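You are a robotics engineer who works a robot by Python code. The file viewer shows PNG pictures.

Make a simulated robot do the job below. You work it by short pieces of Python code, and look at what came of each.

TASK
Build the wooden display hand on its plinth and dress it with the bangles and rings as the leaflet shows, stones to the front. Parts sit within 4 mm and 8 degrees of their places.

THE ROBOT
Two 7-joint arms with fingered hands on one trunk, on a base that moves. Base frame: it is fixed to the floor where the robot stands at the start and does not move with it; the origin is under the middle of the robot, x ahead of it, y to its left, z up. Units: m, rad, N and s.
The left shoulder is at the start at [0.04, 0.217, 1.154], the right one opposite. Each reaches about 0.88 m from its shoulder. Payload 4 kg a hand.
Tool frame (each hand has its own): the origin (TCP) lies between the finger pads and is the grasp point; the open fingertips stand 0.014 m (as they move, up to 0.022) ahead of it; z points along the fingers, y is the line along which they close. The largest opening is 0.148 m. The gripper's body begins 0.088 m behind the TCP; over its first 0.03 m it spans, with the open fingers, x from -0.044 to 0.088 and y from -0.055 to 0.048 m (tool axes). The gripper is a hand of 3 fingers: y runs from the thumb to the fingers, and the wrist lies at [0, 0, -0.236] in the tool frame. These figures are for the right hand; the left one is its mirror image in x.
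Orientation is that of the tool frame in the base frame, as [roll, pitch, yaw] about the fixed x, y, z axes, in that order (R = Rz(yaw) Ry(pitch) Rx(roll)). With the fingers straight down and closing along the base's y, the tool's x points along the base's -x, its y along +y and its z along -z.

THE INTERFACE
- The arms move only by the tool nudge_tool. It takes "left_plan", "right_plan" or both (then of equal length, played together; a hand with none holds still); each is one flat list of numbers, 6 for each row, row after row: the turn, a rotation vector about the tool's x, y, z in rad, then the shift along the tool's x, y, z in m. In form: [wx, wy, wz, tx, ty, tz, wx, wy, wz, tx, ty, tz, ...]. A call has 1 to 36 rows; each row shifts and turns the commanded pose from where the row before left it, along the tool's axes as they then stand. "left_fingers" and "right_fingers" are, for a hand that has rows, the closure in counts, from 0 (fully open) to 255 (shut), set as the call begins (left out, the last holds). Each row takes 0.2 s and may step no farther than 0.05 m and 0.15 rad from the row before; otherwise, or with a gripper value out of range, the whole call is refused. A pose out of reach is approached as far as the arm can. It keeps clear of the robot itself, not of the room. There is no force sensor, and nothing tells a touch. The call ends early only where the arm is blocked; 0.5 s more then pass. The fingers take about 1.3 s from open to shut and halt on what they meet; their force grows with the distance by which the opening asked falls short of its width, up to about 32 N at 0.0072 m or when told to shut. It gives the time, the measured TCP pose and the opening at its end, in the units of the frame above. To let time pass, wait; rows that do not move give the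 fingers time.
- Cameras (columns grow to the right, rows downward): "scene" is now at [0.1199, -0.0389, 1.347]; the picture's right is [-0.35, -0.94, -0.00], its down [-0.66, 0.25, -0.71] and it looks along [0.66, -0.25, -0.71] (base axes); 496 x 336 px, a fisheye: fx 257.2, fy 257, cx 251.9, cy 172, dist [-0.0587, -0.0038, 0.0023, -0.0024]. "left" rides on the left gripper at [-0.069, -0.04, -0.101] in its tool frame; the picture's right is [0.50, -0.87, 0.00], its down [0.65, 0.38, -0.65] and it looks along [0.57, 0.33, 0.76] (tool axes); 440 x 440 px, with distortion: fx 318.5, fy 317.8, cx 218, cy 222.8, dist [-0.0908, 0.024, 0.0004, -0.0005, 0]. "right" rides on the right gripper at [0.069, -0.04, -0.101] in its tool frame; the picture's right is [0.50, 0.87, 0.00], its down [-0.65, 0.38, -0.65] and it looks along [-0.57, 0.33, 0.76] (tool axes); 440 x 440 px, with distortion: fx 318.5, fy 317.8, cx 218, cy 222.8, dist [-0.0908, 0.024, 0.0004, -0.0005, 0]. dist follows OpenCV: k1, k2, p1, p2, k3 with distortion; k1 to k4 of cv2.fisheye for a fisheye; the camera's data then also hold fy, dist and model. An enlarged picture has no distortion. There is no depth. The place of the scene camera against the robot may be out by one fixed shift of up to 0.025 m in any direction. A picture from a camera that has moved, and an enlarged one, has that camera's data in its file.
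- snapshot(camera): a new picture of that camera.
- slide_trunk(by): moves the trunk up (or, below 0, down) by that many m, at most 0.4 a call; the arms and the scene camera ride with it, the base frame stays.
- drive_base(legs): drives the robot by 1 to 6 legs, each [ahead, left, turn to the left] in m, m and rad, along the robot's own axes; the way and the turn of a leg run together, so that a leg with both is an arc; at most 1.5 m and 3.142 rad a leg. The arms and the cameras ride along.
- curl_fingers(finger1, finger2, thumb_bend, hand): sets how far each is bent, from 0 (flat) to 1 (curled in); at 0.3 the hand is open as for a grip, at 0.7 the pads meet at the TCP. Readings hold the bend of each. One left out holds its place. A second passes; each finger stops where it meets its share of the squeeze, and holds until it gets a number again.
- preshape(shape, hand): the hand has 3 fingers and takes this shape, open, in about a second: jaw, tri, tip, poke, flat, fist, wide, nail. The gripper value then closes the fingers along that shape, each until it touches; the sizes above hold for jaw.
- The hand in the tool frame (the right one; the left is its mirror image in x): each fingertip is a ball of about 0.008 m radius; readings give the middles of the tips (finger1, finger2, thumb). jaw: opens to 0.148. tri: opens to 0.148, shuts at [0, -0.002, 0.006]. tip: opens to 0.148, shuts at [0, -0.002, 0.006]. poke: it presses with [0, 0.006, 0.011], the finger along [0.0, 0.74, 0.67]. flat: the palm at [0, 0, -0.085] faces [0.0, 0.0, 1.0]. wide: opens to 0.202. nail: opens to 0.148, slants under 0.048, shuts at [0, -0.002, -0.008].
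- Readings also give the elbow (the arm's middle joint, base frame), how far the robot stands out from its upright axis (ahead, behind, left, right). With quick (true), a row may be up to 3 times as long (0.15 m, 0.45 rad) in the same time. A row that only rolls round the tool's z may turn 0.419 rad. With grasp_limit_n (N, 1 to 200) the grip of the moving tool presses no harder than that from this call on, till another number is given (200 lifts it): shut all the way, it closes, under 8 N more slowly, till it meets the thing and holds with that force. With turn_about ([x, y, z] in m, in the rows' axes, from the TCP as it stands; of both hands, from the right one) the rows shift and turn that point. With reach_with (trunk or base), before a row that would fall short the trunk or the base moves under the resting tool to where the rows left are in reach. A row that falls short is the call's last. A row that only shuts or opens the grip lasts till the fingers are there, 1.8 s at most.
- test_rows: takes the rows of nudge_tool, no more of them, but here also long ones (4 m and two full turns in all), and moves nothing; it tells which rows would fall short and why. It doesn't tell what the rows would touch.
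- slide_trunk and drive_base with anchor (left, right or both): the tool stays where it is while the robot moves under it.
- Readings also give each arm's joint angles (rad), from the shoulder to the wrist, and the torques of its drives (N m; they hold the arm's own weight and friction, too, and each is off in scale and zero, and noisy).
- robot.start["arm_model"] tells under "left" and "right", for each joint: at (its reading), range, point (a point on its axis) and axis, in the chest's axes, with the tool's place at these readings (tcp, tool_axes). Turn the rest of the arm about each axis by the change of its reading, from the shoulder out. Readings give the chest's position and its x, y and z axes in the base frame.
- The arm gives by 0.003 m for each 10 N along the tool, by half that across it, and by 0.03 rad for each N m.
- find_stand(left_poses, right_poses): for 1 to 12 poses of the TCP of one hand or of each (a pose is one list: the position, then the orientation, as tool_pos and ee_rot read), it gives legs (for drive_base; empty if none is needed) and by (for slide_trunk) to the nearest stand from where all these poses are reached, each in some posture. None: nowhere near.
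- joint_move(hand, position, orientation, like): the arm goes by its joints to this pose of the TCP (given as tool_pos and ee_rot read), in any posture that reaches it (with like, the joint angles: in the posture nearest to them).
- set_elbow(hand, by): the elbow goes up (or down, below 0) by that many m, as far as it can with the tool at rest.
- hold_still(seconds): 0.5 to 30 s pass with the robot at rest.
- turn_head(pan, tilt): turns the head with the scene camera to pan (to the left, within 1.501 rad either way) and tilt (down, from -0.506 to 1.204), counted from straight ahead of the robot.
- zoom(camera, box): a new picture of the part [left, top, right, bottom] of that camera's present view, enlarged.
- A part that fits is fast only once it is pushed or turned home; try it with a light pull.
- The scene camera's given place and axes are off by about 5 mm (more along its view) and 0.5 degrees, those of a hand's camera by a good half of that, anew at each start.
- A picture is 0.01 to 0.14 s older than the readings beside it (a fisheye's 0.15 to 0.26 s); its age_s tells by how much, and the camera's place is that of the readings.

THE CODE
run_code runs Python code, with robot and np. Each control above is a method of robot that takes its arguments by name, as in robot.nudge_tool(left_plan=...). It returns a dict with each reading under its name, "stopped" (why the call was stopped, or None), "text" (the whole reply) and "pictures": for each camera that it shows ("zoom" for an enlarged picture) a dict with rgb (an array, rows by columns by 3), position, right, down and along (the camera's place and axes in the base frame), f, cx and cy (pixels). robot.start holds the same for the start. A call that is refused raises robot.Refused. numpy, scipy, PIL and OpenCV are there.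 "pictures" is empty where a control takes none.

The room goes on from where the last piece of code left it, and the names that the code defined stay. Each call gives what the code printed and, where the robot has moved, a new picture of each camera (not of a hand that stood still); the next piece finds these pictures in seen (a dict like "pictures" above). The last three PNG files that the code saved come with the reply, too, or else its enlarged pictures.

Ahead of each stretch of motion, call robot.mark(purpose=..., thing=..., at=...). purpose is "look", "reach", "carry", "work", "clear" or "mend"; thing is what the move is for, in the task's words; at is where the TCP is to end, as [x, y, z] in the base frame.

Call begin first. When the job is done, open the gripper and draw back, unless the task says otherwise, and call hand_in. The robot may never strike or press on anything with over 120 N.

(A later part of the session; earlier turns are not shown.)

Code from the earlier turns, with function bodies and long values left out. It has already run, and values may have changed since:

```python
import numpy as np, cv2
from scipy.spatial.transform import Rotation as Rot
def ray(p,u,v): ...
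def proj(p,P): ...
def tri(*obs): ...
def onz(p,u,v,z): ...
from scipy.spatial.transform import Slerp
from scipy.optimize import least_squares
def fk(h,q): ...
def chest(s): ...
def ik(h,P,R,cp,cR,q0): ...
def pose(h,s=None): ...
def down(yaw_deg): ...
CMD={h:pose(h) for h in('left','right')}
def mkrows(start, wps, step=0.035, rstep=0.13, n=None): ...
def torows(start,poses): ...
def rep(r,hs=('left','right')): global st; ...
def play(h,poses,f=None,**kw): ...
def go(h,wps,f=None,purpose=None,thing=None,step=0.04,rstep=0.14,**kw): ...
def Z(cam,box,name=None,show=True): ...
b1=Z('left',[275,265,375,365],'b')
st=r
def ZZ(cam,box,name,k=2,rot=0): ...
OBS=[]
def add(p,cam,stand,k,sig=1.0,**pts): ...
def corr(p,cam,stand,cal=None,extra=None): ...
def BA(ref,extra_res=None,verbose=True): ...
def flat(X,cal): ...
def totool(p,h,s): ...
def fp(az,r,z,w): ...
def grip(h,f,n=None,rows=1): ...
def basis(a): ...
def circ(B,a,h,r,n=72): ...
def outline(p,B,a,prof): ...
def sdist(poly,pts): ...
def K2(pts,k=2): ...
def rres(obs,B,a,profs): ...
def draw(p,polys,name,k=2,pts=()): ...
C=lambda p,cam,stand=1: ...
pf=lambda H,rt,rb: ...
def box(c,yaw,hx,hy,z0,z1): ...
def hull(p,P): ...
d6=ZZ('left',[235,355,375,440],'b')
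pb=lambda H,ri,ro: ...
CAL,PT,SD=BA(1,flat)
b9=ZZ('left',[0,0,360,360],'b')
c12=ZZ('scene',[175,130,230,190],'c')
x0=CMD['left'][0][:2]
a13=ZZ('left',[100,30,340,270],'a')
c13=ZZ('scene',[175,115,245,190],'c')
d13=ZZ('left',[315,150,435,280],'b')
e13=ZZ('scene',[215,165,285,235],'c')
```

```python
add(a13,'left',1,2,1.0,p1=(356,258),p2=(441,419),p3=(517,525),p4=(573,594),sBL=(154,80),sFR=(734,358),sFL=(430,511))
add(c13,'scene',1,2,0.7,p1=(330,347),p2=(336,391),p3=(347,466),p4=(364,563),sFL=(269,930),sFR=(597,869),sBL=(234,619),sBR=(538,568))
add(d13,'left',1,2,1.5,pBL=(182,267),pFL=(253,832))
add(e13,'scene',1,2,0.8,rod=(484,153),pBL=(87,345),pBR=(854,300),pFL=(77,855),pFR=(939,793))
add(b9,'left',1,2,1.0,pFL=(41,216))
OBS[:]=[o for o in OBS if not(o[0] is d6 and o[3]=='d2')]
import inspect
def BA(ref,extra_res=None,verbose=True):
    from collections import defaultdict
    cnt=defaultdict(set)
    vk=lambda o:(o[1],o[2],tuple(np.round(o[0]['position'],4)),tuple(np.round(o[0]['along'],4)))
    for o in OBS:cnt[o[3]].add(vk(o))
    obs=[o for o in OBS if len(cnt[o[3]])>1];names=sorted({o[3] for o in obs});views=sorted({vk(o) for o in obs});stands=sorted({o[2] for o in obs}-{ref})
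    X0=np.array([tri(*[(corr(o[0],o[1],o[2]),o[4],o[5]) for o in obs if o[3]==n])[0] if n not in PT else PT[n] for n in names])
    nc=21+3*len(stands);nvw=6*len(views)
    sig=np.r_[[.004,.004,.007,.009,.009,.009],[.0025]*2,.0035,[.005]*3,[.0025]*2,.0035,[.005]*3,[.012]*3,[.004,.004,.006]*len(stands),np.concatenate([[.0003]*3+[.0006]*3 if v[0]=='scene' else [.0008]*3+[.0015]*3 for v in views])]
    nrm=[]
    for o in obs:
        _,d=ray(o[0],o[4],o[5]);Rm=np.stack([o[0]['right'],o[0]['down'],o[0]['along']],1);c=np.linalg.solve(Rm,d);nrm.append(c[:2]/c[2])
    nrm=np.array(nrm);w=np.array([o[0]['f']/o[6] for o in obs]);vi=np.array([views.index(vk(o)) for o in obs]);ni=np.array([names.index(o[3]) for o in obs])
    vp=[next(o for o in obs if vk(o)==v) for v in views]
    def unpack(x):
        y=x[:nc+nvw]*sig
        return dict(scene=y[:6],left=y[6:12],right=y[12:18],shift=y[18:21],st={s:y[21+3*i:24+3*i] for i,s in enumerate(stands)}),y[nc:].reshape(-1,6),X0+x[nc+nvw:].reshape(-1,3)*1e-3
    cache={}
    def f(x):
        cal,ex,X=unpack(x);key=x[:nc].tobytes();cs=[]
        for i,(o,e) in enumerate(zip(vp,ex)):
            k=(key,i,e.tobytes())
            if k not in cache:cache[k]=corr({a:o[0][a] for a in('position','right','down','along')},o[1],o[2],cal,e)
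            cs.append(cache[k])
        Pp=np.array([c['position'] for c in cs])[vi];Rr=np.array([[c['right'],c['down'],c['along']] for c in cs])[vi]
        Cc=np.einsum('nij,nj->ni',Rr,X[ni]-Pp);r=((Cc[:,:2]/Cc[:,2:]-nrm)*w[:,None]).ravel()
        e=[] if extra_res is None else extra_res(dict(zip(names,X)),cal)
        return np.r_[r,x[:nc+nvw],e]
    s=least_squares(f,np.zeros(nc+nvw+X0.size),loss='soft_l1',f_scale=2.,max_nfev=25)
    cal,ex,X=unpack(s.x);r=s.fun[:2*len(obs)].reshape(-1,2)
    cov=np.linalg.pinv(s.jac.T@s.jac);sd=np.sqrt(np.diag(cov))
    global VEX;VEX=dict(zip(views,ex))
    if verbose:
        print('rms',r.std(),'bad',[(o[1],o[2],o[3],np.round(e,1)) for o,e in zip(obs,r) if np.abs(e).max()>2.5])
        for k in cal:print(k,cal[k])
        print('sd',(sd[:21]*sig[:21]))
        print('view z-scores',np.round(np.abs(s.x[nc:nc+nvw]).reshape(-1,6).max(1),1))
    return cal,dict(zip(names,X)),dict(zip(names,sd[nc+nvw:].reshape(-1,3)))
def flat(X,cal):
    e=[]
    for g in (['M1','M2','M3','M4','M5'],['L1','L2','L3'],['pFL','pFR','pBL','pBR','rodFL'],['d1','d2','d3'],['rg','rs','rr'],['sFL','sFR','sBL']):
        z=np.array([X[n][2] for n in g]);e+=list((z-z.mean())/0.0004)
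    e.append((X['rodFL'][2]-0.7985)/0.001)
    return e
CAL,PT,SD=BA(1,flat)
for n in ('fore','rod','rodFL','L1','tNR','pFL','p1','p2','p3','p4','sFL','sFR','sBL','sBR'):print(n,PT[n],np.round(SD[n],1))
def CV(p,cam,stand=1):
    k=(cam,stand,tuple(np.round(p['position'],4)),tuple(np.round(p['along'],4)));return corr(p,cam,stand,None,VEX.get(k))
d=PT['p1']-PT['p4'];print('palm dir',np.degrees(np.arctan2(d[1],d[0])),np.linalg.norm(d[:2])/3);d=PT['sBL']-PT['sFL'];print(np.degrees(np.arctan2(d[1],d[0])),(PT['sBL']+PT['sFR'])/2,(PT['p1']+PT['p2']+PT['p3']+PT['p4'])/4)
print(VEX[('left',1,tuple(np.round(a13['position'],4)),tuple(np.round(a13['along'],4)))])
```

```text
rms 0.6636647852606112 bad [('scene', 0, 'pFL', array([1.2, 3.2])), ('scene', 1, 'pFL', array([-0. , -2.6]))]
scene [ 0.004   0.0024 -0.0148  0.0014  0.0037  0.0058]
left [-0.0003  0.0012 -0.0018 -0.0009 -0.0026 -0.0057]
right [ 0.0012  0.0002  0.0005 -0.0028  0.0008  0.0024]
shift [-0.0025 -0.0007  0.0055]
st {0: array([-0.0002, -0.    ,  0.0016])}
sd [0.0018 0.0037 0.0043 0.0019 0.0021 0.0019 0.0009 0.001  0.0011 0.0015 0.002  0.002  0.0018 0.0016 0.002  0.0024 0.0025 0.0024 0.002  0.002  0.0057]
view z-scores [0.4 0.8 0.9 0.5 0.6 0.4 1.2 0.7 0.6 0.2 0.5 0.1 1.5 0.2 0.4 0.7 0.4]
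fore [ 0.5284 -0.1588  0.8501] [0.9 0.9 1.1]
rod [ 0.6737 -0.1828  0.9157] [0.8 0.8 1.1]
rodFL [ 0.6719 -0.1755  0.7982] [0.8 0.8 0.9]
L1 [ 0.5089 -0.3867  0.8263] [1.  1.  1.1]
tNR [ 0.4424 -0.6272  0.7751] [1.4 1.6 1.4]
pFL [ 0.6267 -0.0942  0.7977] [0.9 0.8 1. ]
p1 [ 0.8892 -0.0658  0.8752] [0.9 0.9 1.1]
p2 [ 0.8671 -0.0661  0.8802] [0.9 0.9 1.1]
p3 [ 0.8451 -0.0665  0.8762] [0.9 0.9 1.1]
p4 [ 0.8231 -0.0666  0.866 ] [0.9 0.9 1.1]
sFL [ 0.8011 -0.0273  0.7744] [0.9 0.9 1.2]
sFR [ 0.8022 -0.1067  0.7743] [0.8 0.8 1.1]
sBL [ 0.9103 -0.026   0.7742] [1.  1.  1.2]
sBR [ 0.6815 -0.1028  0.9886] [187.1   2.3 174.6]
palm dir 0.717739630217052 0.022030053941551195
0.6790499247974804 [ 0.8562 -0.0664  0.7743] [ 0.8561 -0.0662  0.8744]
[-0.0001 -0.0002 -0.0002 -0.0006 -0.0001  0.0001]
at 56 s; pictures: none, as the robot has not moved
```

```python
r=go('left',[([0.8553,-0.0610,0.86],down(-179.15),0.028),([0.8553,-0.0610,0.835],None,0.013)],purpose='reach',thing='palm')
r=grip('left',255,15)
st14=st
a14=ZZ('left',[90,70,370,400],'a')
c14=ZZ('scene',[170,125,235,190],'c')
```

```text
left t 56.9 pos [ 0.8569 -0.0595  0.8361] err mm [1.6 1.5 1.1] rot err [-0.006  0.002  0.001] w 0.0802 q [1.527, 1.044, -1.778, 1.422, -2.019, 1.573, -0.927]
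left t 59.4 pos [ 0.8568 -0.0595  0.8363] err mm [1.5 1.5 1.3] rot err [-0.006  0.001  0.001] w 0.0316 q [1.527, 1.044, -1.778, 1.422, -2.019, 1.571, -0.925]
tips [[-0.0154, 0.0107, 0.0057], [0.0195, 0.0126, 0.0046], [0.0002, -0.0257, 0.0067]]
at 59 s; pictures: scene, left, a.png, c.png
```

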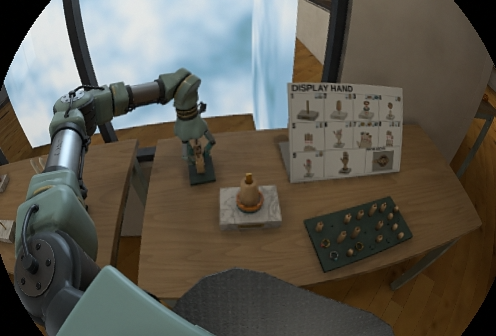

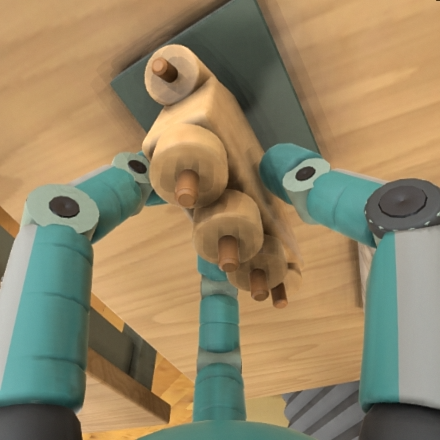

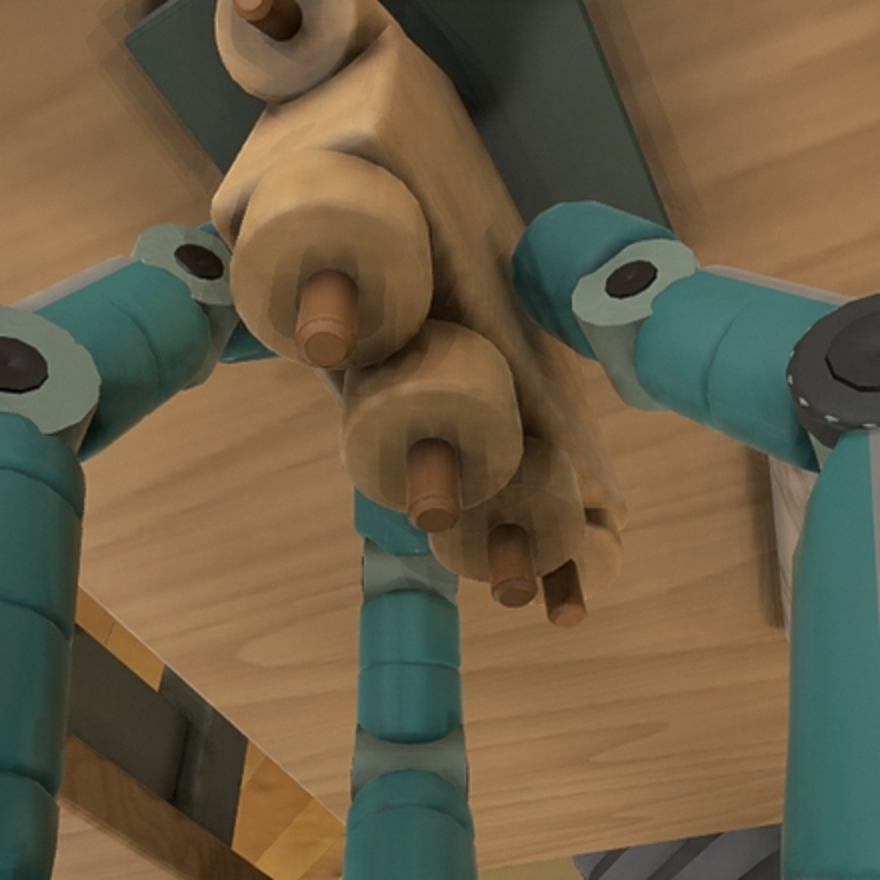

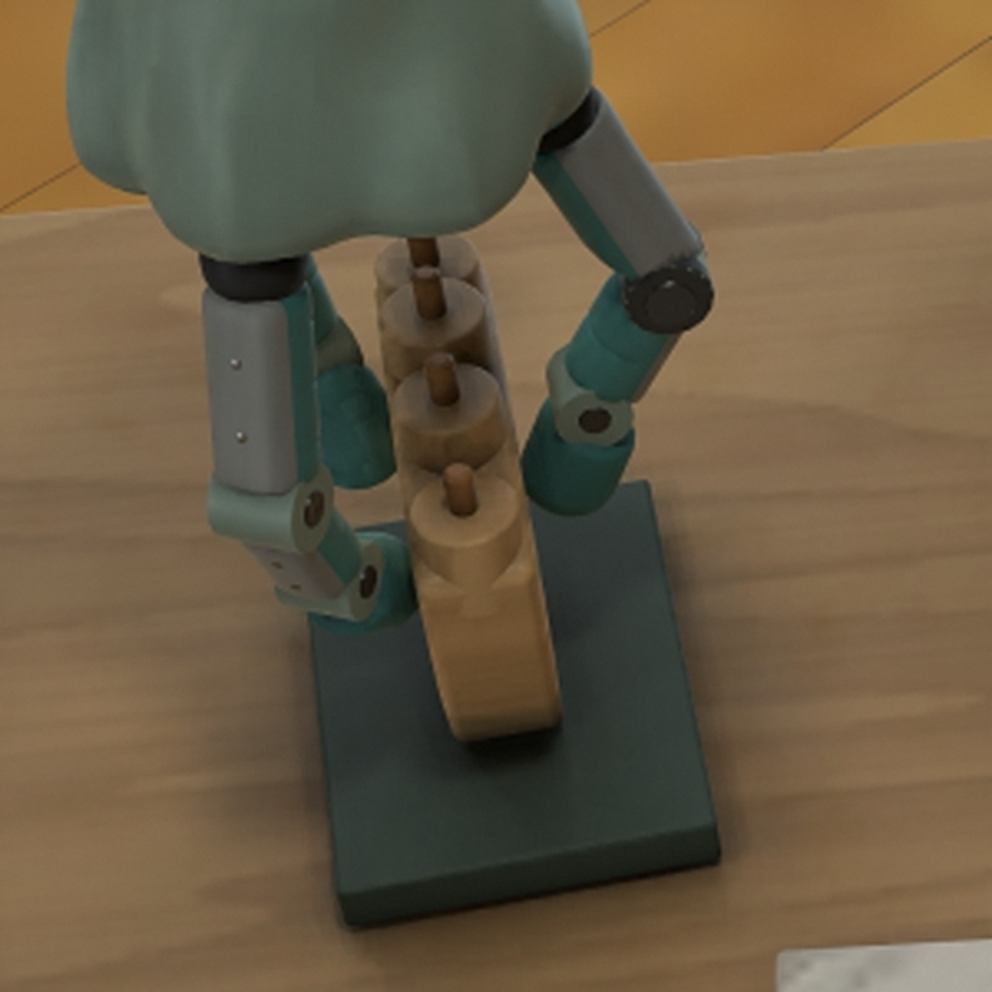

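```python
r=go('left',[([0.8553,-0.0605,0.847],None,0.006),([0.8553,-0.0605,0.875],None,0.01)],purpose='carry',thing='palm')
print(st['left_fingertips']);st15=st
a15=ZZ('left',[110,30,330,320],'a')
c15=ZZ('scene',[170,120,235,185],'c')
```

```text
left t 61.1 pos [ 0.8564 -0.0602  0.876 ] err mm [1.1 0.3 1. ] rot err [-0.006  0.001  0.001] w 0.028 q [1.618, 1.061, -1.785, 1.45, -2.032, 1.672, -0.962]
[[-0.0066, 0.0104, 0.0027], [0.0078, 0.0094, 0.0006], [0.0005, -0.0249, 0.0062]]
at 61 s; pictures: scene, left, a.png, c.png
```

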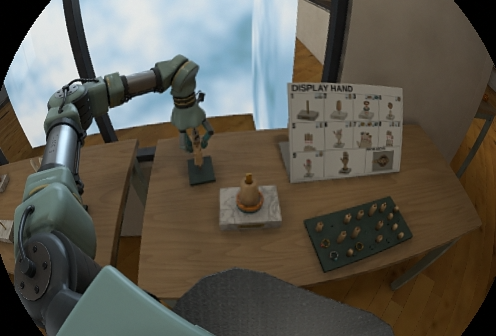

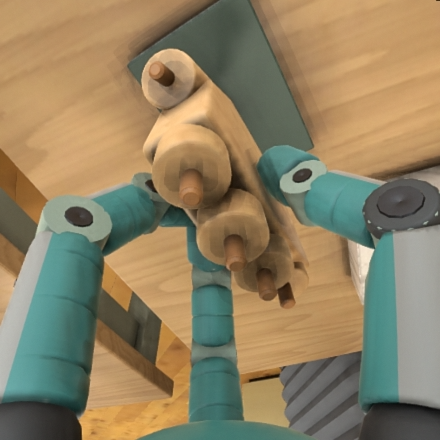

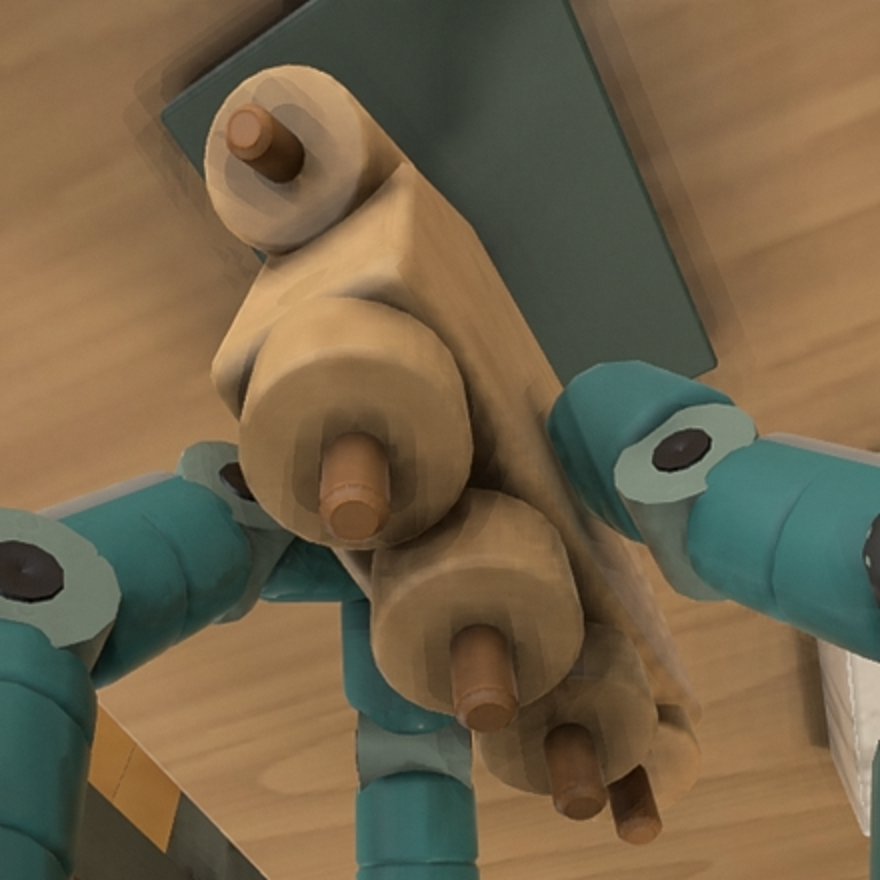

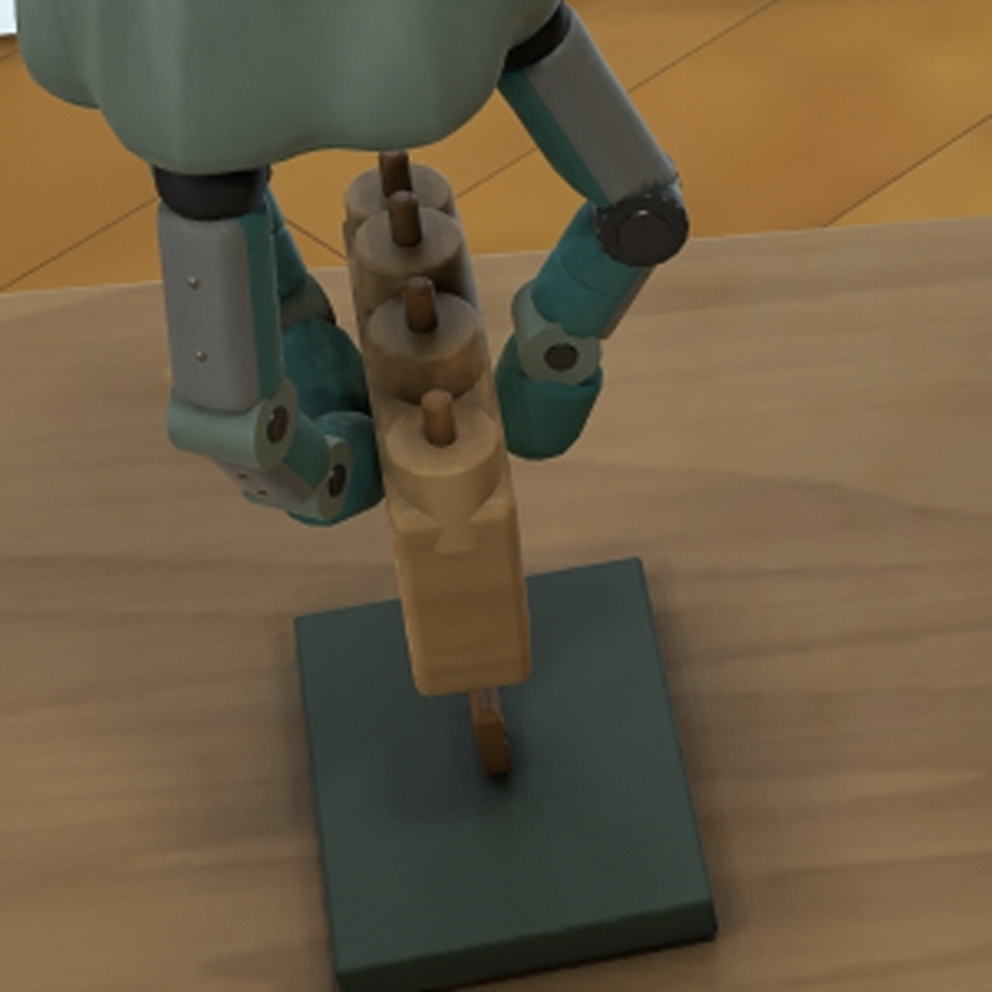

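```python
Pc=np.array([0.8561,-0.0662,0.7744]);Rp=Rot.from_euler('z',0.7,degrees=True).as_matrix()
PM={n:Rp.T@(PT[n]-Pc) for n in('p1','p2','p3','p4')}
p=CV(c12,'scene')
for n,uv in dict(bL=(449,727),bR=(557,707)).items(): PM[n]=Rp.T@(onz(p,*K2(uv),0.7744)-Pc)
print(PM)
def fitpose(obs,P0,R0):
    f=lambda x:np.concatenate([(proj(p,P0+x[:3]+Rot.from_rotvec(x[3:]).as_matrix()@R0@PM[n])[0]-K2(uv))*w for p,w,d in obs for n,uv in d.items()])
    s=least_squares(f,np.zeros(6),x_scale=[1e-3]*3+[1e-2]*3);print('res',np.round(s.fun,1))
    return P0+s.x[:3],Rot.from_rotvec(s.x[3:]).as_matrix()@R0
Pp,Rq=fitpose([(C(a15,'left'),0.3,dict(p1=(353,521),p2=(488,716),p3=(583,806),p4=(641,832))),(C(c15,'scene'),1,dict(p2=(403,196),p3=(419,284),p4=(436,397),bL=(418,696),bR=(531,678)))],Pc+[0,0,.04],Rp)
print(Pp,Rot.from_matrix(Rq).as_euler('xyz',degrees=True))
P,R=pose('left');HP=(R.T@(Pp-P),R.T@Rq);print(HP[0])
print('tenon',onz(C(c15,'scene'),*K2((498,775)),0.7744))
```

```text
{'p1': array([0.0331, 0.    , 0.1008]), 'p2': array([ 0.011 , -0.    ,  0.1058]), 'p3': array([-0.011 , -0.0001,  0.1018]), 'p4': array([-0.033 ,  0.    ,  0.0916]), 'bL': array([-0.0179,  0.0122,  0.    ]), 'bR': array([-0.0178, -0.0112,  0.    ])}
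res [ 0.7  0.4 -0.   0.1 -0.4 -0.4 -0.6 -0.4 -0.2  0.4 -0.3 -0.7  0.5 -0.1  0.2 -0.1 -0.2  0.2]
[ 0.8546 -0.0643  0.8144] [2.9388 0.0941 1.854 ]
[ 0.0018 -0.0038  0.0616]
tenon [ 0.8493 -0.0645  0.7744]
at 61 s; pictures: none, as the robot has not moved
```

```python
PY=np.mean([np.arctan2(*(PT['pBL']+PT['pBR']-PT['pFL']-PT['pFR'])[1::-1]),np.arctan2(*(PT['pBL']+PT['pFL']-PT['pBR']-PT['pFR'])[1::-1])-np.pi/2]);print(np.degrees(PY))
Rdes=Rot.from_euler('z',PY+np.pi/2).as_matrix()
Rh=Rdes@HP[1].T;Ph=PT['rod']+[0,0,0.009]-Rh@HP[0]-[0.001,0.001,0.001];print(Ph,Rot.from_matrix(Rh).as_euler('xyz',degrees=True))
sl=Slerp([0,1],Rot.from_matrix([CMD['left'][1],Rh]))
wp=[([0.845,-0.068,0.92],sl(0.1).as_matrix()),([0.81,-0.09,0.97],sl(0.35).as_matrix()),([0.75,-0.13,1.0],sl(0.7).as_matrix()),(Ph+[0.015,0.01,0.012],sl(0.97).as_matrix()),(Ph,Rh,0.01)]
r=go('left',wp,purpose='carry',thing='palm',step=0.03,rstep=0.11)
print(st['left_fingertips']);st16=st
a16=ZZ('left',[110,30,330,320],'a')
c16=ZZ('scene',[208,115,288,195],'c')
```

```text
-9.213682266983426
[ 0.6659 -0.1808  0.9851] [-176.7427    0.086  -100.1711]
left t 66.1 pos [ 0.6668 -0.1783  0.9865] err mm [0.9 2.5 1.4] rot err [ 0.002  0.005 -0.003] w 0.0278 q [1.696, 0.841, -1.506, 2.016, -2.185, 2.079, 1.005]
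[[-0.0067, 0.0087, 0.0021], [0.007, 0.0091, 0.0015], [0.0005, -0.0249, 0.0062]]
at 66 s; pictures: scene, left, a.png, c.png
```

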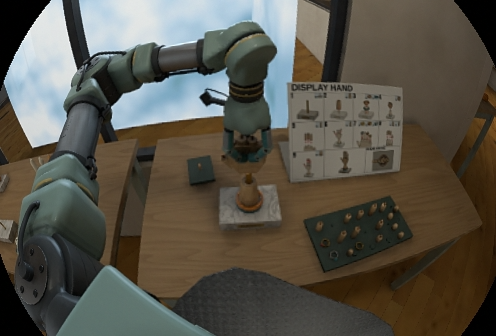

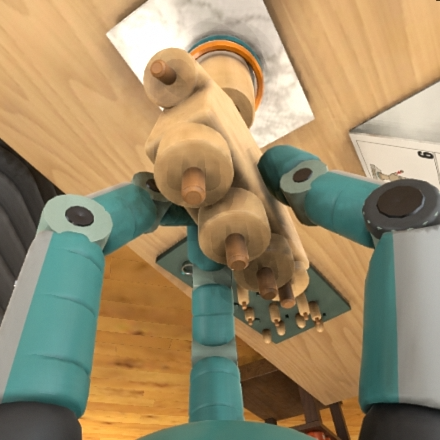

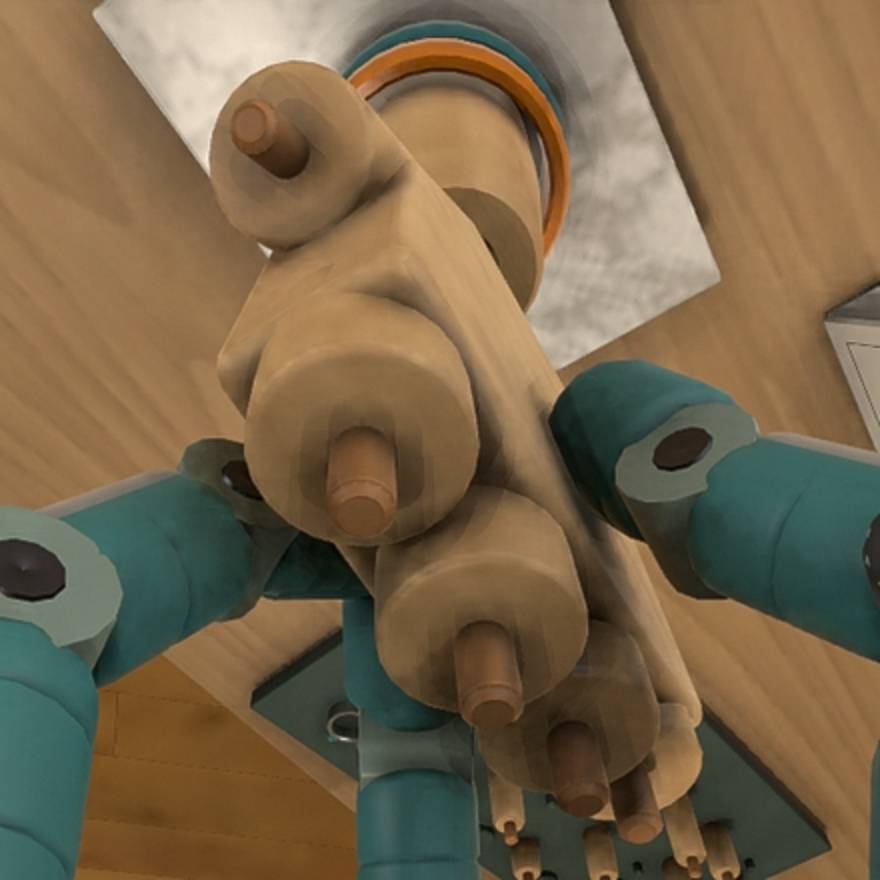

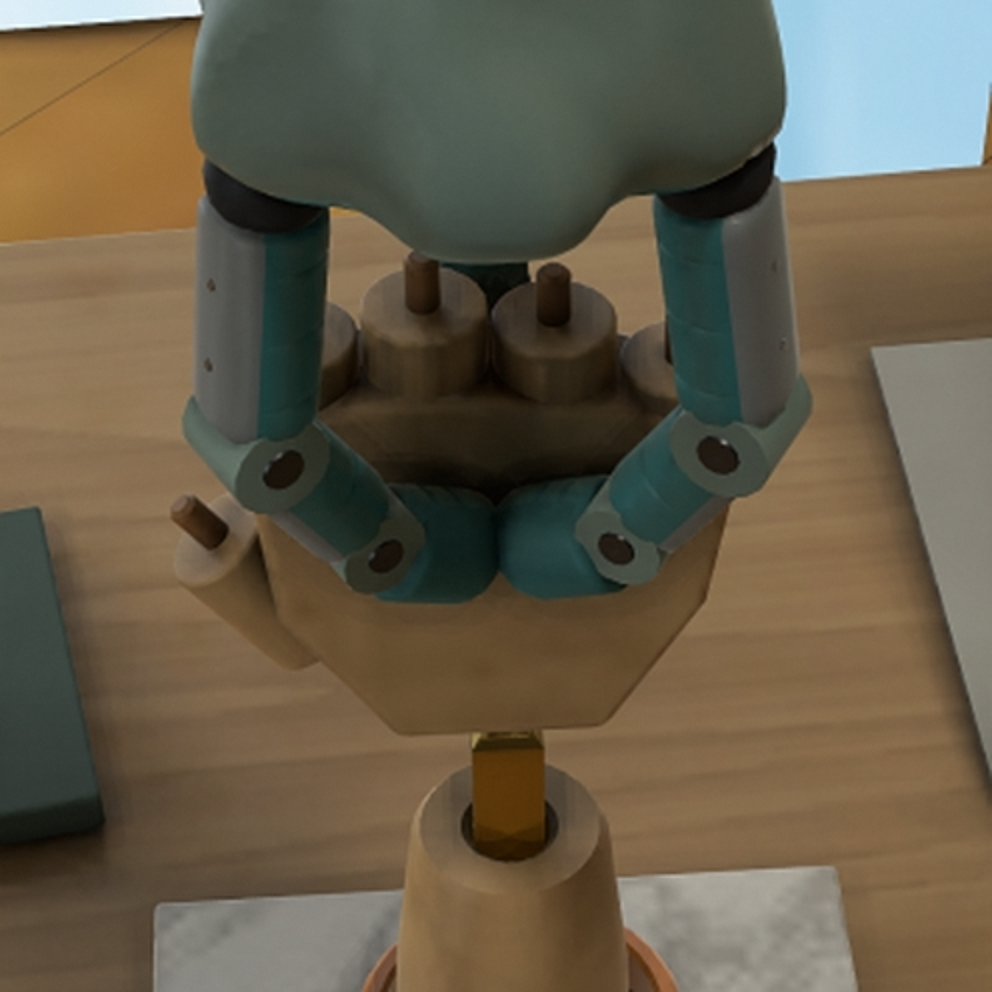

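```python
def loc(p,cam,stand,pts,k=2,sig=1.0,pr=None):
    pr=np.array(pr if pr is not None else ([.0003]*3+[.0006]*3 if cam=='scene' else [.0008]*3+[.0015]*3))
    f=lambda x:np.r_[np.concatenate([(proj(corr(p,cam,stand,None,x*pr),PT[n])[0]-K2(uv,k))/sig for n,uv in pts.items()]),x]
    s=least_squares(f,np.zeros(6));print('loc',cam,np.round(s.fun[:-6],1),'dx',np.round(s.x,1));return s.x*pr
eL=loc(a16,'left',1,dict(pFL=(93,11),pBR=(720,279),tFR=(830,846)))
eS=loc(c16,'scene',1,dict(pBL=(155,904),pBR=(836,866),rod=(507,730)))
PM['fl']=np.array([0.018,0.0117,0]);PM['fr']=np.array([-0.018,0.0117,0])
pl,ps=corr(a16,'left',1,None,eL),corr(c16,'scene',1,None,eS)
Pp,Rq=fitpose([(pl,0.3,dict(p1=(361,517),p2=(492,713),p3=(584,802),p4=(641,828))),(ps,1,dict(p2=(420,257),p3=(553,270),fl=(397,734),fr=(601,725)))],PT['rod']+[0,0,.009],Rdes)
print('offset mm',(Pp-PT['rod'])*1e3,'rot',np.degrees(Rot.from_matrix(Rq@Rdes.T).as_rotvec()))
T,e=tri((pl,*K2((249,123))),(ps,*K2((181,504))));print('thumb peg top',Rq.T@(T-Pp),e)
T2,e=tri((pl,*K2((284,157))),(ps,*K2((214,536))));print('thumb peg base',Rq.T@(T2-Pp),e,np.linalg.norm(T-T2),Rq.T@(T-T2))
```

```text
loc left [-0.8  0.4  0.6 -0.2  0.9  0.7] dx [ 0.2  0.9 -0.8 -0.7  0.7 -0.3]
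loc scene [ 1.   0.3 -0.7 -0.4 -0.2  0.2] dx [-0.   0.1  0.1 -0.1  0.  -0.1]
res [-0.5 -0.6 -0.7 -0.3 -0.6 -0.4 -0.6 -0.3  0.9 -0.7  0.  -0.5  3.6 -0.  -3.5  0.2]
offset mm [ 2.6777  1.3019 10.5077] rot [-0.0573 -0.5361 -0.7076]
thumb peg top [0.0558 0.0013 0.0524] [0.0001, 0.0001]
thumb peg base [0.0501 0.0019 0.0448] [0.0003, 0.0003] 0.009477543687299455 [ 0.0057 -0.0006  0.0076]
at 66 s; pictures: none, as the robot has not moved
```

```python
def corr_cmd(h,Pnow,Rnow,Pdes,Rdes_):
    dR=Rdes_@Rnow.T;P,R=CMD[h];return Pdes+dR@(P-Pnow),dR@R
Pn,Rn=corr_cmd('left',Pp,Rq,PT['rod']+[0,0,0.0025],Rdes)
r=go('left',[(Pn,Rn,0.004)],purpose='carry',thing='palm')
a17=ZZ('left',[110,30,330,320],'a')
c17=ZZ('scene',[208,115,288,195],'c');st17=st
```

```text
left t 67.3 pos [ 0.6646 -0.1798  0.9779] err mm [0.9 2.5 0.7] rot err [-0.004 -0.001 -0.001] w 0.0281 q [1.674, 0.841, -1.501, 2.026, -2.192, 2.063, 1.04]
at 67 s; pictures: scene, left, a.png, c.png
```

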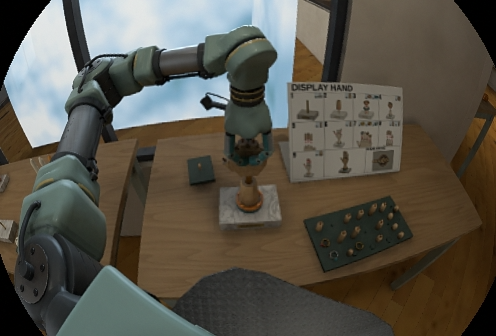

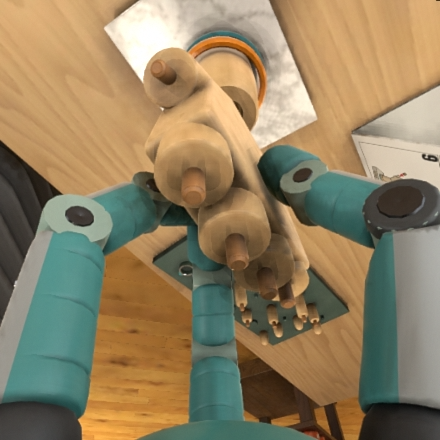

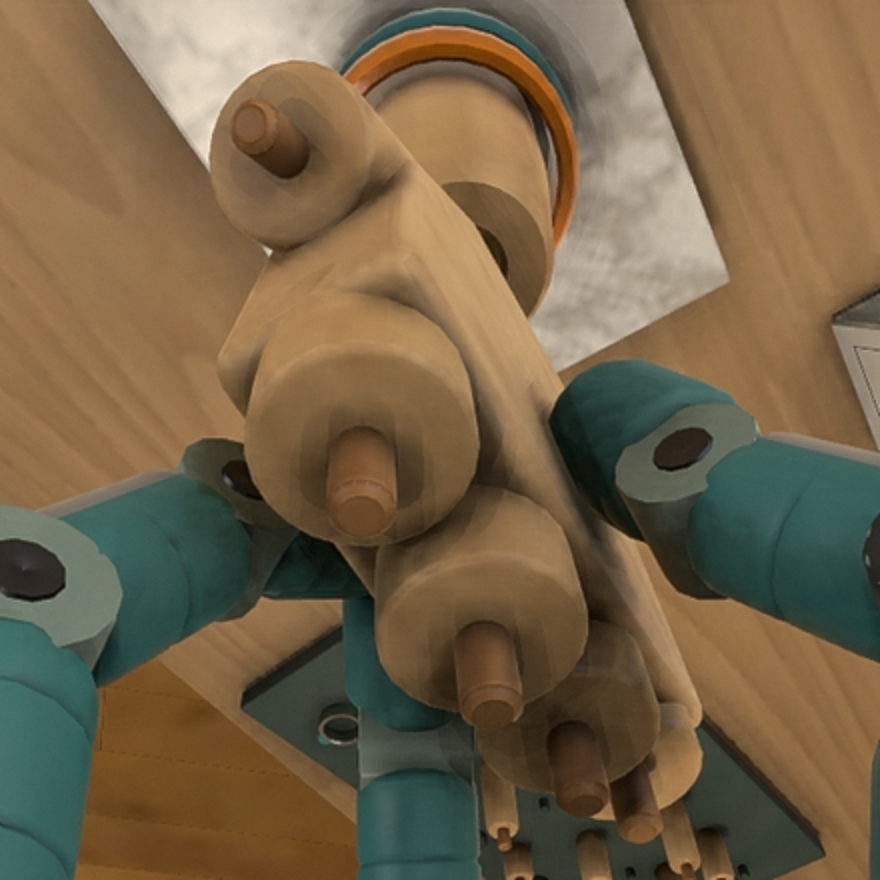

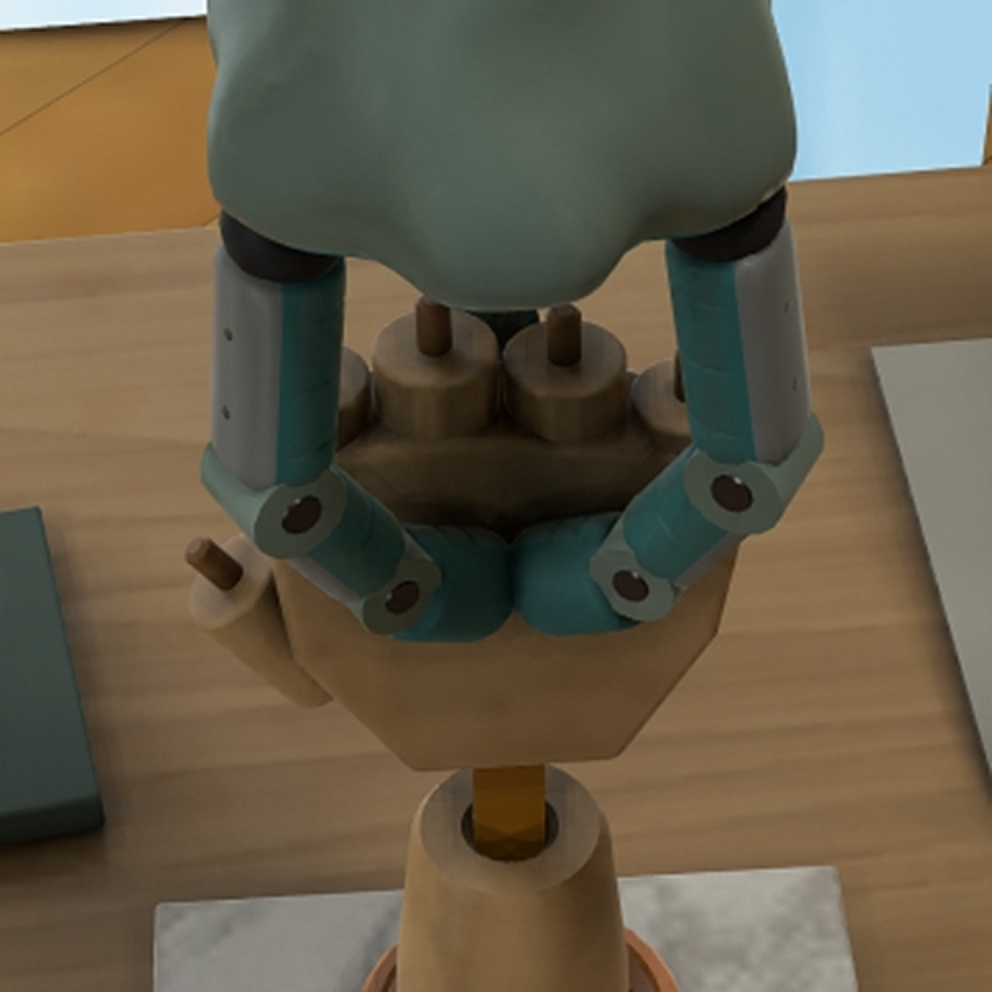

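```python
eL=loc(a17,'left',1,dict(pBR=(730,283),tFR=(824,855),rs=(338,729),L2=(505,846)))
eS=loc(c17,'scene',1,dict(pBL=(155,904),pBR=(836,866)))
PM['fl']=np.array([0.017,0.0117,0]);PM['fr']=np.array([-0.017,0.0117,0])
pl,ps=corr(a17,'left',1,None,eL),corr(c17,'scene',1,None,eS)
PM['pt']=np.array([0.0558,0.0013,0.0524])
Pp,Rq=fitpose([(pl,0.3,dict(p1=(361,517),p2=(492,713),p3=(584,802),p4=(641,828),pt=(249,123))),(ps,1,dict(p3=(564,311),fl=(414,770),fr=(619,757),pt=(196,545)))],PT['rod']+[0,0,.002],Rdes)
print('offset mm',(Pp-PT['rod'])*1e3,'rot',np.degrees(Rot.from_matrix(Rq@Rdes.T).as_rotvec()))
```

```text
loc left [ 0.3 -1.2  0.7  0.8  1.2  0.4 -0.8  0.2] dx [ 1.1 -0.5 -0.9 -0.1  1.1 -0.1]
loc scene [ 0.9  0.3 -0.9 -0.4] dx [-0.  -0.   0.1  0.  -0.  -0.1]
res [ 0.4 -0.2  0.1  0.7  0.1  0.9  0.   1.1  1.  -0.1 -0.4 -0.4  6.4 -0.4 -7.2  0.7  0.2  1.1]
offset mm [-0.0113 -1.1668  3.1098] rot [-0.7441 -0.4094 -0.092 ]
at 67 s; pictures: none, as the robot has not moved
```

```python
Rt=Rot.from_rotvec(Rot.from_matrix(Rq@Rdes.T).as_rotvec()*0.4).as_matrix()@Rdes
Pn,Rn=corr_cmd('left',Pp,Rq,PT['rod']+[0,-0.0002,0.0015],Rt)
r=go('left',[(Pn,Rn,0.004),(Pn-[0,0,0.005],None,0.0025),(Pn-[0,0,0.015],None,0.005)],purpose='carry',thing='palm')
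print(st['left_fingertips'])
a18=ZZ('left',[110,30,330,320],'a')
c18=ZZ('scene',[208,115,288,195],'c')
```

```text
left t 68.9 pos [ 0.6649 -0.1808  0.9633] err mm [0.9 1.  2.7] rot err [-0.001  0.001 -0.002] w 0.0285 q [1.642, 0.84, -1.511, 2.023, -2.208, 2.042, 1.047]
[[-0.0067, 0.0087, 0.0021], [0.0081, 0.0094, 0.0008], [0.0005, -0.0249, 0.0062]]
at 69 s; pictures: scene, left, a.png, c.png
```

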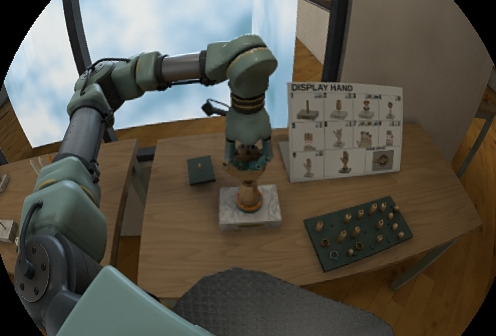

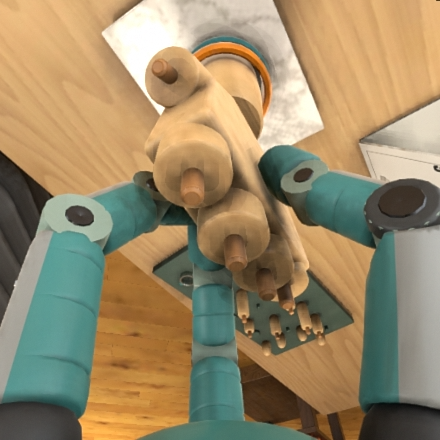

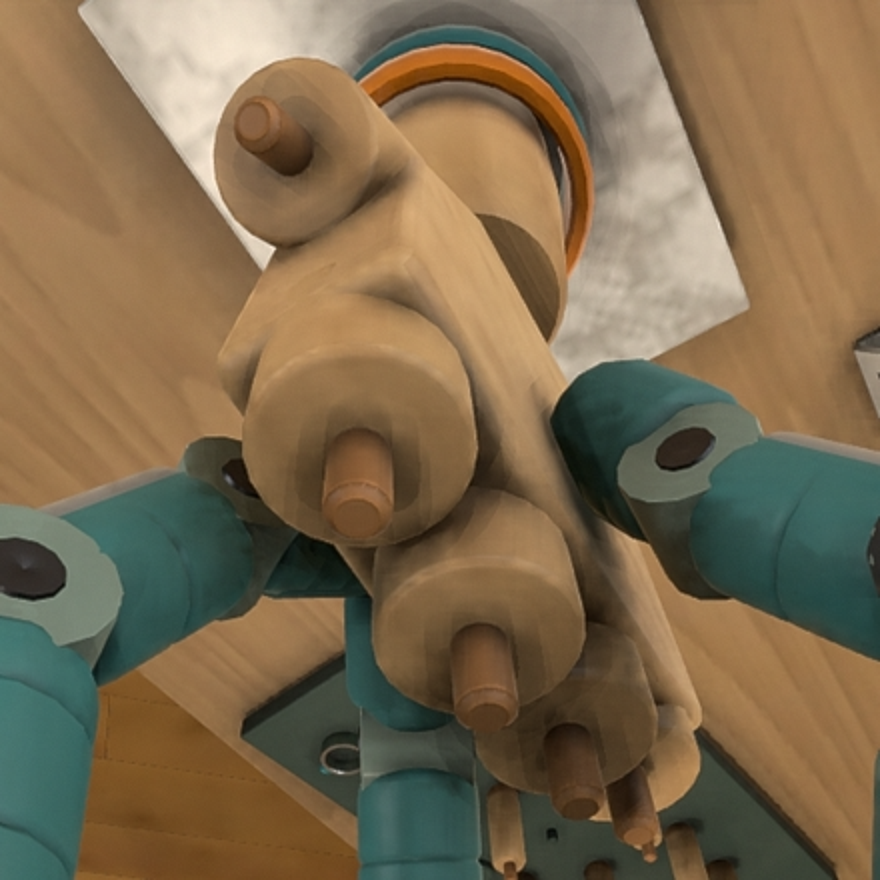

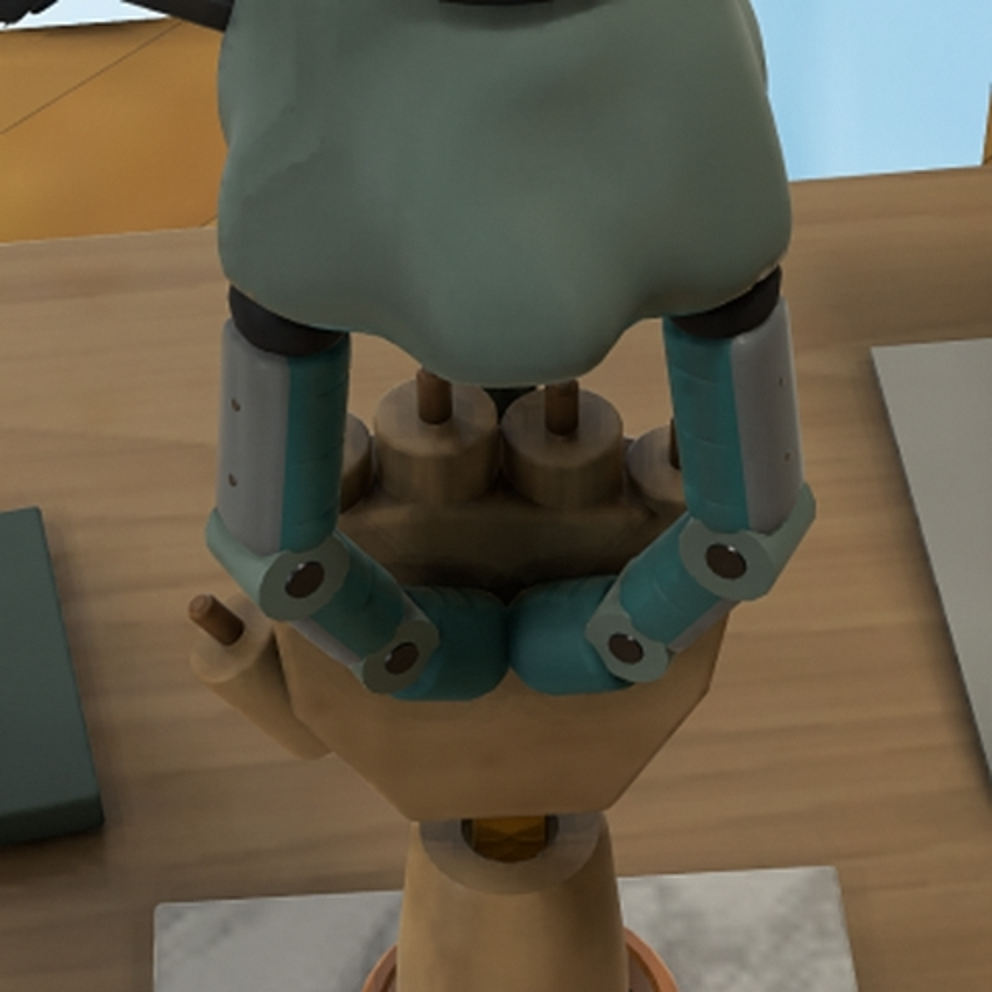

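```python
r=go('left',[(CMD['left'][0]-[0,0,0.013],None,0.0065),(CMD['left'][0]-[0,0,0.019],None,0.003)],purpose='carry',thing='palm')
print(st['left_fingertips'],st['left_joint torques'])
c19=ZZ('scene',[208,125,288,205],'c')
```

```text
left t 70.1 pos [ 0.6638 -0.1806  0.9461] err mm [-0.2  1.2  4.5] rot err [-0.005 -0.002 -0.002] w 0.029 q [1.606, 0.841, -1.517, 2.03, -2.231, 2.012, 1.066]
[[-0.0067, 0.0087, 0.0021], [0.0081, 0.0094, 0.0008], [0.0005, -0.0255, 0.0058]] [11.12, -0.33, 3.94, -0.98, -0.08, -0.13, -0.15]
at 70 s; pictures: scene, left, c.png
```

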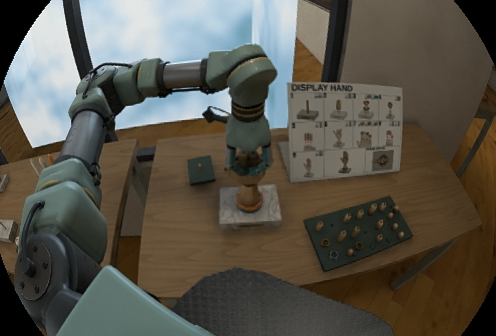

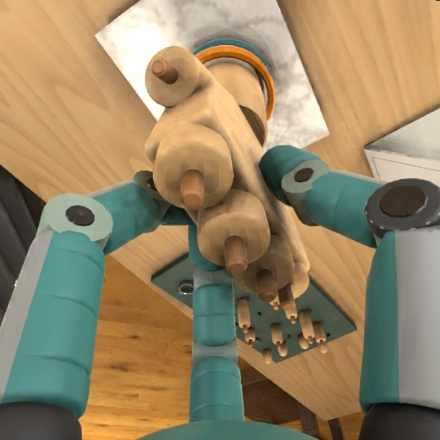

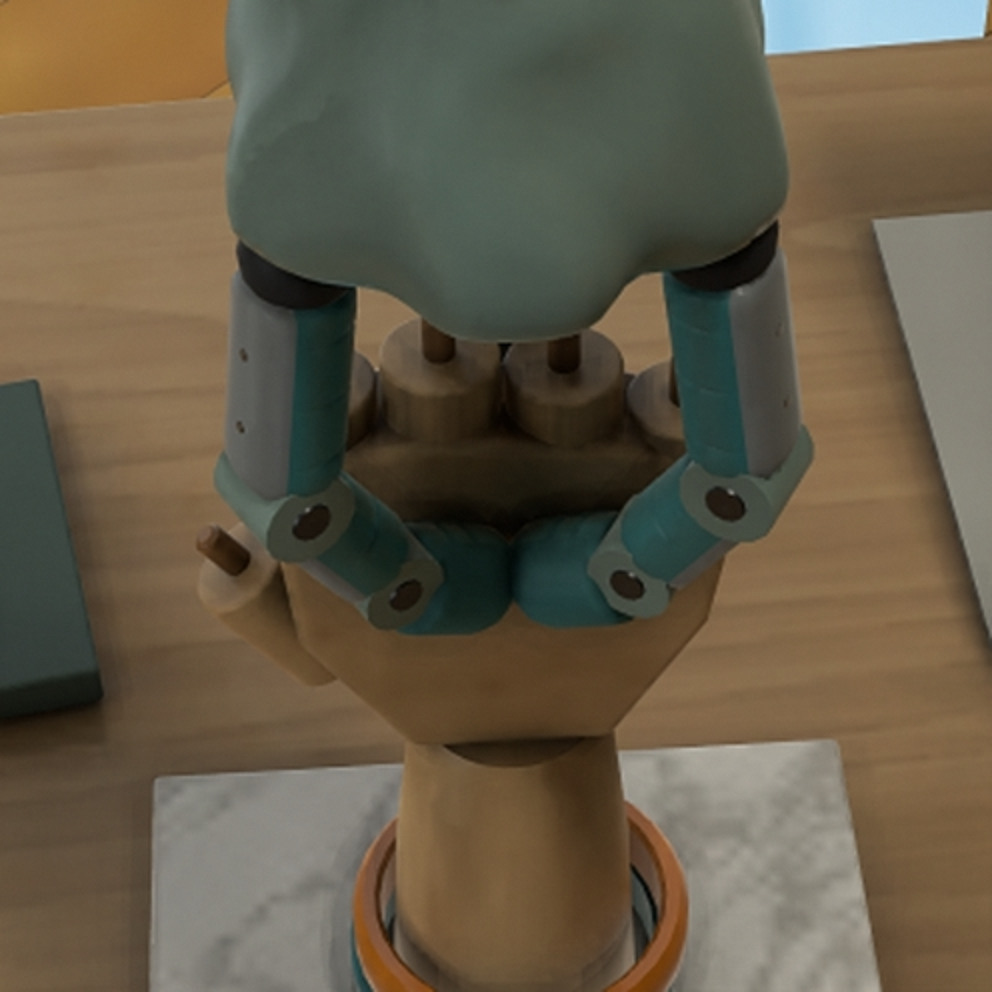

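```python
import time
P0=CMD['left'][0].copy()
r=go('left',[(P0+[0,0,0.002],None)],f=110,purpose='clear',thing='palm')
r=go('left',[(P0+[0.002,0,0.04],None,0.02),(P0+[0.002,0.0,0.10],down(-95),0.03)],purpose='clear',thing='palm')
st20=st
a20=ZZ('left',[150,30,290,170],'a')
c20=ZZ('scene',[212,128,286,202],'c')
def tilt(yaw,az,ang): # lean the fingers toward azimuth az by ang
    a=np.radians(az);return Rot.from_rotvec(np.radians(ang)*np.array([np.sin(a),-np.cos(a),0])).as_matrix()@down(yaw)
Ro=tilt(-24,-54,35);camL=np.array([-0.069,-0.04,-0.101]);az=np.radians(126)
Po=np.array([0.674+0.35*np.cos(az),-0.183+0.35*np.sin(az),1.06])-Ro@camL;print(Po,Ro[:,2],Ro@[0.57,0.33,0.76])
TL=[('obs',Po,Ro),('M1',[0.558,-0.344,0.8],down(-40)),('T1',[0.465,-0.397,0.795],down(-60)),('thumb',[0.684,-0.115,0.955],tilt(-9,-99,36))]
TR=[('L1',[0.509,-0.387,0.815],down(171)),('rs',[0.473,-0.355,0.79],down(171)),('T5',[0.46,-0.575,0.795],down(171)),('M4',[0.56,-0.56,0.8],down(171)),('idx',[0.679,-0.15,1.1],down(171)),('idx2',[0.679,-0.15,1.02],down(231)),('idx3',[0.679,-0.15,1.02],down(81))]
for b,H in (((0.14,-0.18),5),((0.13,-0.2),0),((0.14,-0.22),5)):
    cR=Rot.from_euler('z',H,degrees=True).as_matrix();cp=np.r_[b,1.154];print(b,H)
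    for h,T in(('left',TL),('right',TR)):
        q=np.array(st[h+'_joint angles']);s=''
        for n_,P,R in T:
            qq,e=ik(h,np.array(P),R,cp,cR,q);s+=f" {n_}:q4={qq[3]:.2f},q6={qq[5]:.1f},q7={qq[6]:.1f},e={e*1e3:.0f}"
        print(s)
```

```text
left t 71.0 pos [ 0.6637 -0.1795  0.9445] err mm [-0.3  2.3  0.9] rot err [-0.     0.002 -0.001] w 0.043 q [1.6, 0.84, -1.518, 2.03, -2.229, 2.012, 1.068]
left t 72.4 pos [ 0.6655 -0.1795  1.0429] err mm [-0.5  2.3  1.3] rot err [-0.001  0.002 -0.002] w 0.0839 q [1.806, 0.82, -1.48, 1.918, -2.1, 2.192, 0.981]
[0.5406 0.0004 1.023 ] [ 0.3371 -0.464  -0.8192] [ 0.5727 -0.7896 -0.2448]
(0.14, -0.18) 5
 obs:q4=2.33,q6=1.6,q7=1.9,e=0 M1:q4=1.19,q6=1.9,q7=1.7,e=0 T1:q4=1.40,q6=2.0,q7=1.5,e=17 thumb:q4=1.31,q6=1.8,q7=1.6,e=0
 L1:q4=2.25,q6=0.9,q7=3.0,e=15 rs:q4=2.24,q6=0.8,q7=3.0,e=52 T5:q4=2.23,q6=1.7,q7=2.0,e=0 M4:q4=1.93,q6=1.0,q7=2.3,e=0 idx:q4=1.76,q6=1.7,q7=2.5,e=123 idx2:q4=1.83,q6=1.4,q7=1.5,e=123 idx3:q4=1.28,q6=1.7,q7=3.0,e=241
(0.13, -0.2) 0
 obs:q4=2.35,q6=1.5,q7=1.9,e=0 M1:q4=1.32,q6=1.9,q7=1.7,e=0 T1:q4=1.43,q6=1.9,q7=1.6,e=0 thumb:q4=1.36,q6=1.8,q7=1.6,e=0
 L1:q4=2.21,q6=0.9,q7=3.0,e=28 rs:q4=2.26,q6=0.8,q7=3.0,e=65 T5:q4=2.19,q6=1.1,q7=2.4,e=0 M4:q4=1.87,q6=0.8,q7=2.3,e=0 idx:q4=1.82,q6=1.5,q7=2.5,e=173 idx2:q4=1.88,q6=1.3,q7=1.5,e=174 idx3:q4=1.40,q6=1.4,q7=3.0,e=275
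(0.14, -0.22) 5
 obs:q4=2.29,q6=1.5,q7=1.8,e=0 M1:q4=1.35,q6=1.9,q7=1.7,e=0 T1:q4=1.48,q6=1.9,q7=1.6,e=0 thumb:q4=1.31,q6=1.8,q7=1.6,e=0
 L1:q4=2.21,q6=0.9,q7=3.0,e=29 rs:q4=2.25,q6=0.8,q7=3.0,e=69 T5:q4=2.30,q6=1.9,q7=2.0,e=0 M4:q4=1.99,q6=1.0,q7=2.4,e=0 idx:q4=1.80,q6=1.6,q7=2.5,e=152 idx2:q4=1.87,q6=1.3,q7=1.6,e=152 idx3:q4=1.34,q6=1.5,q7=3.0,e=268
at 72 s; pictures: scene, left, a.png, c.png
```

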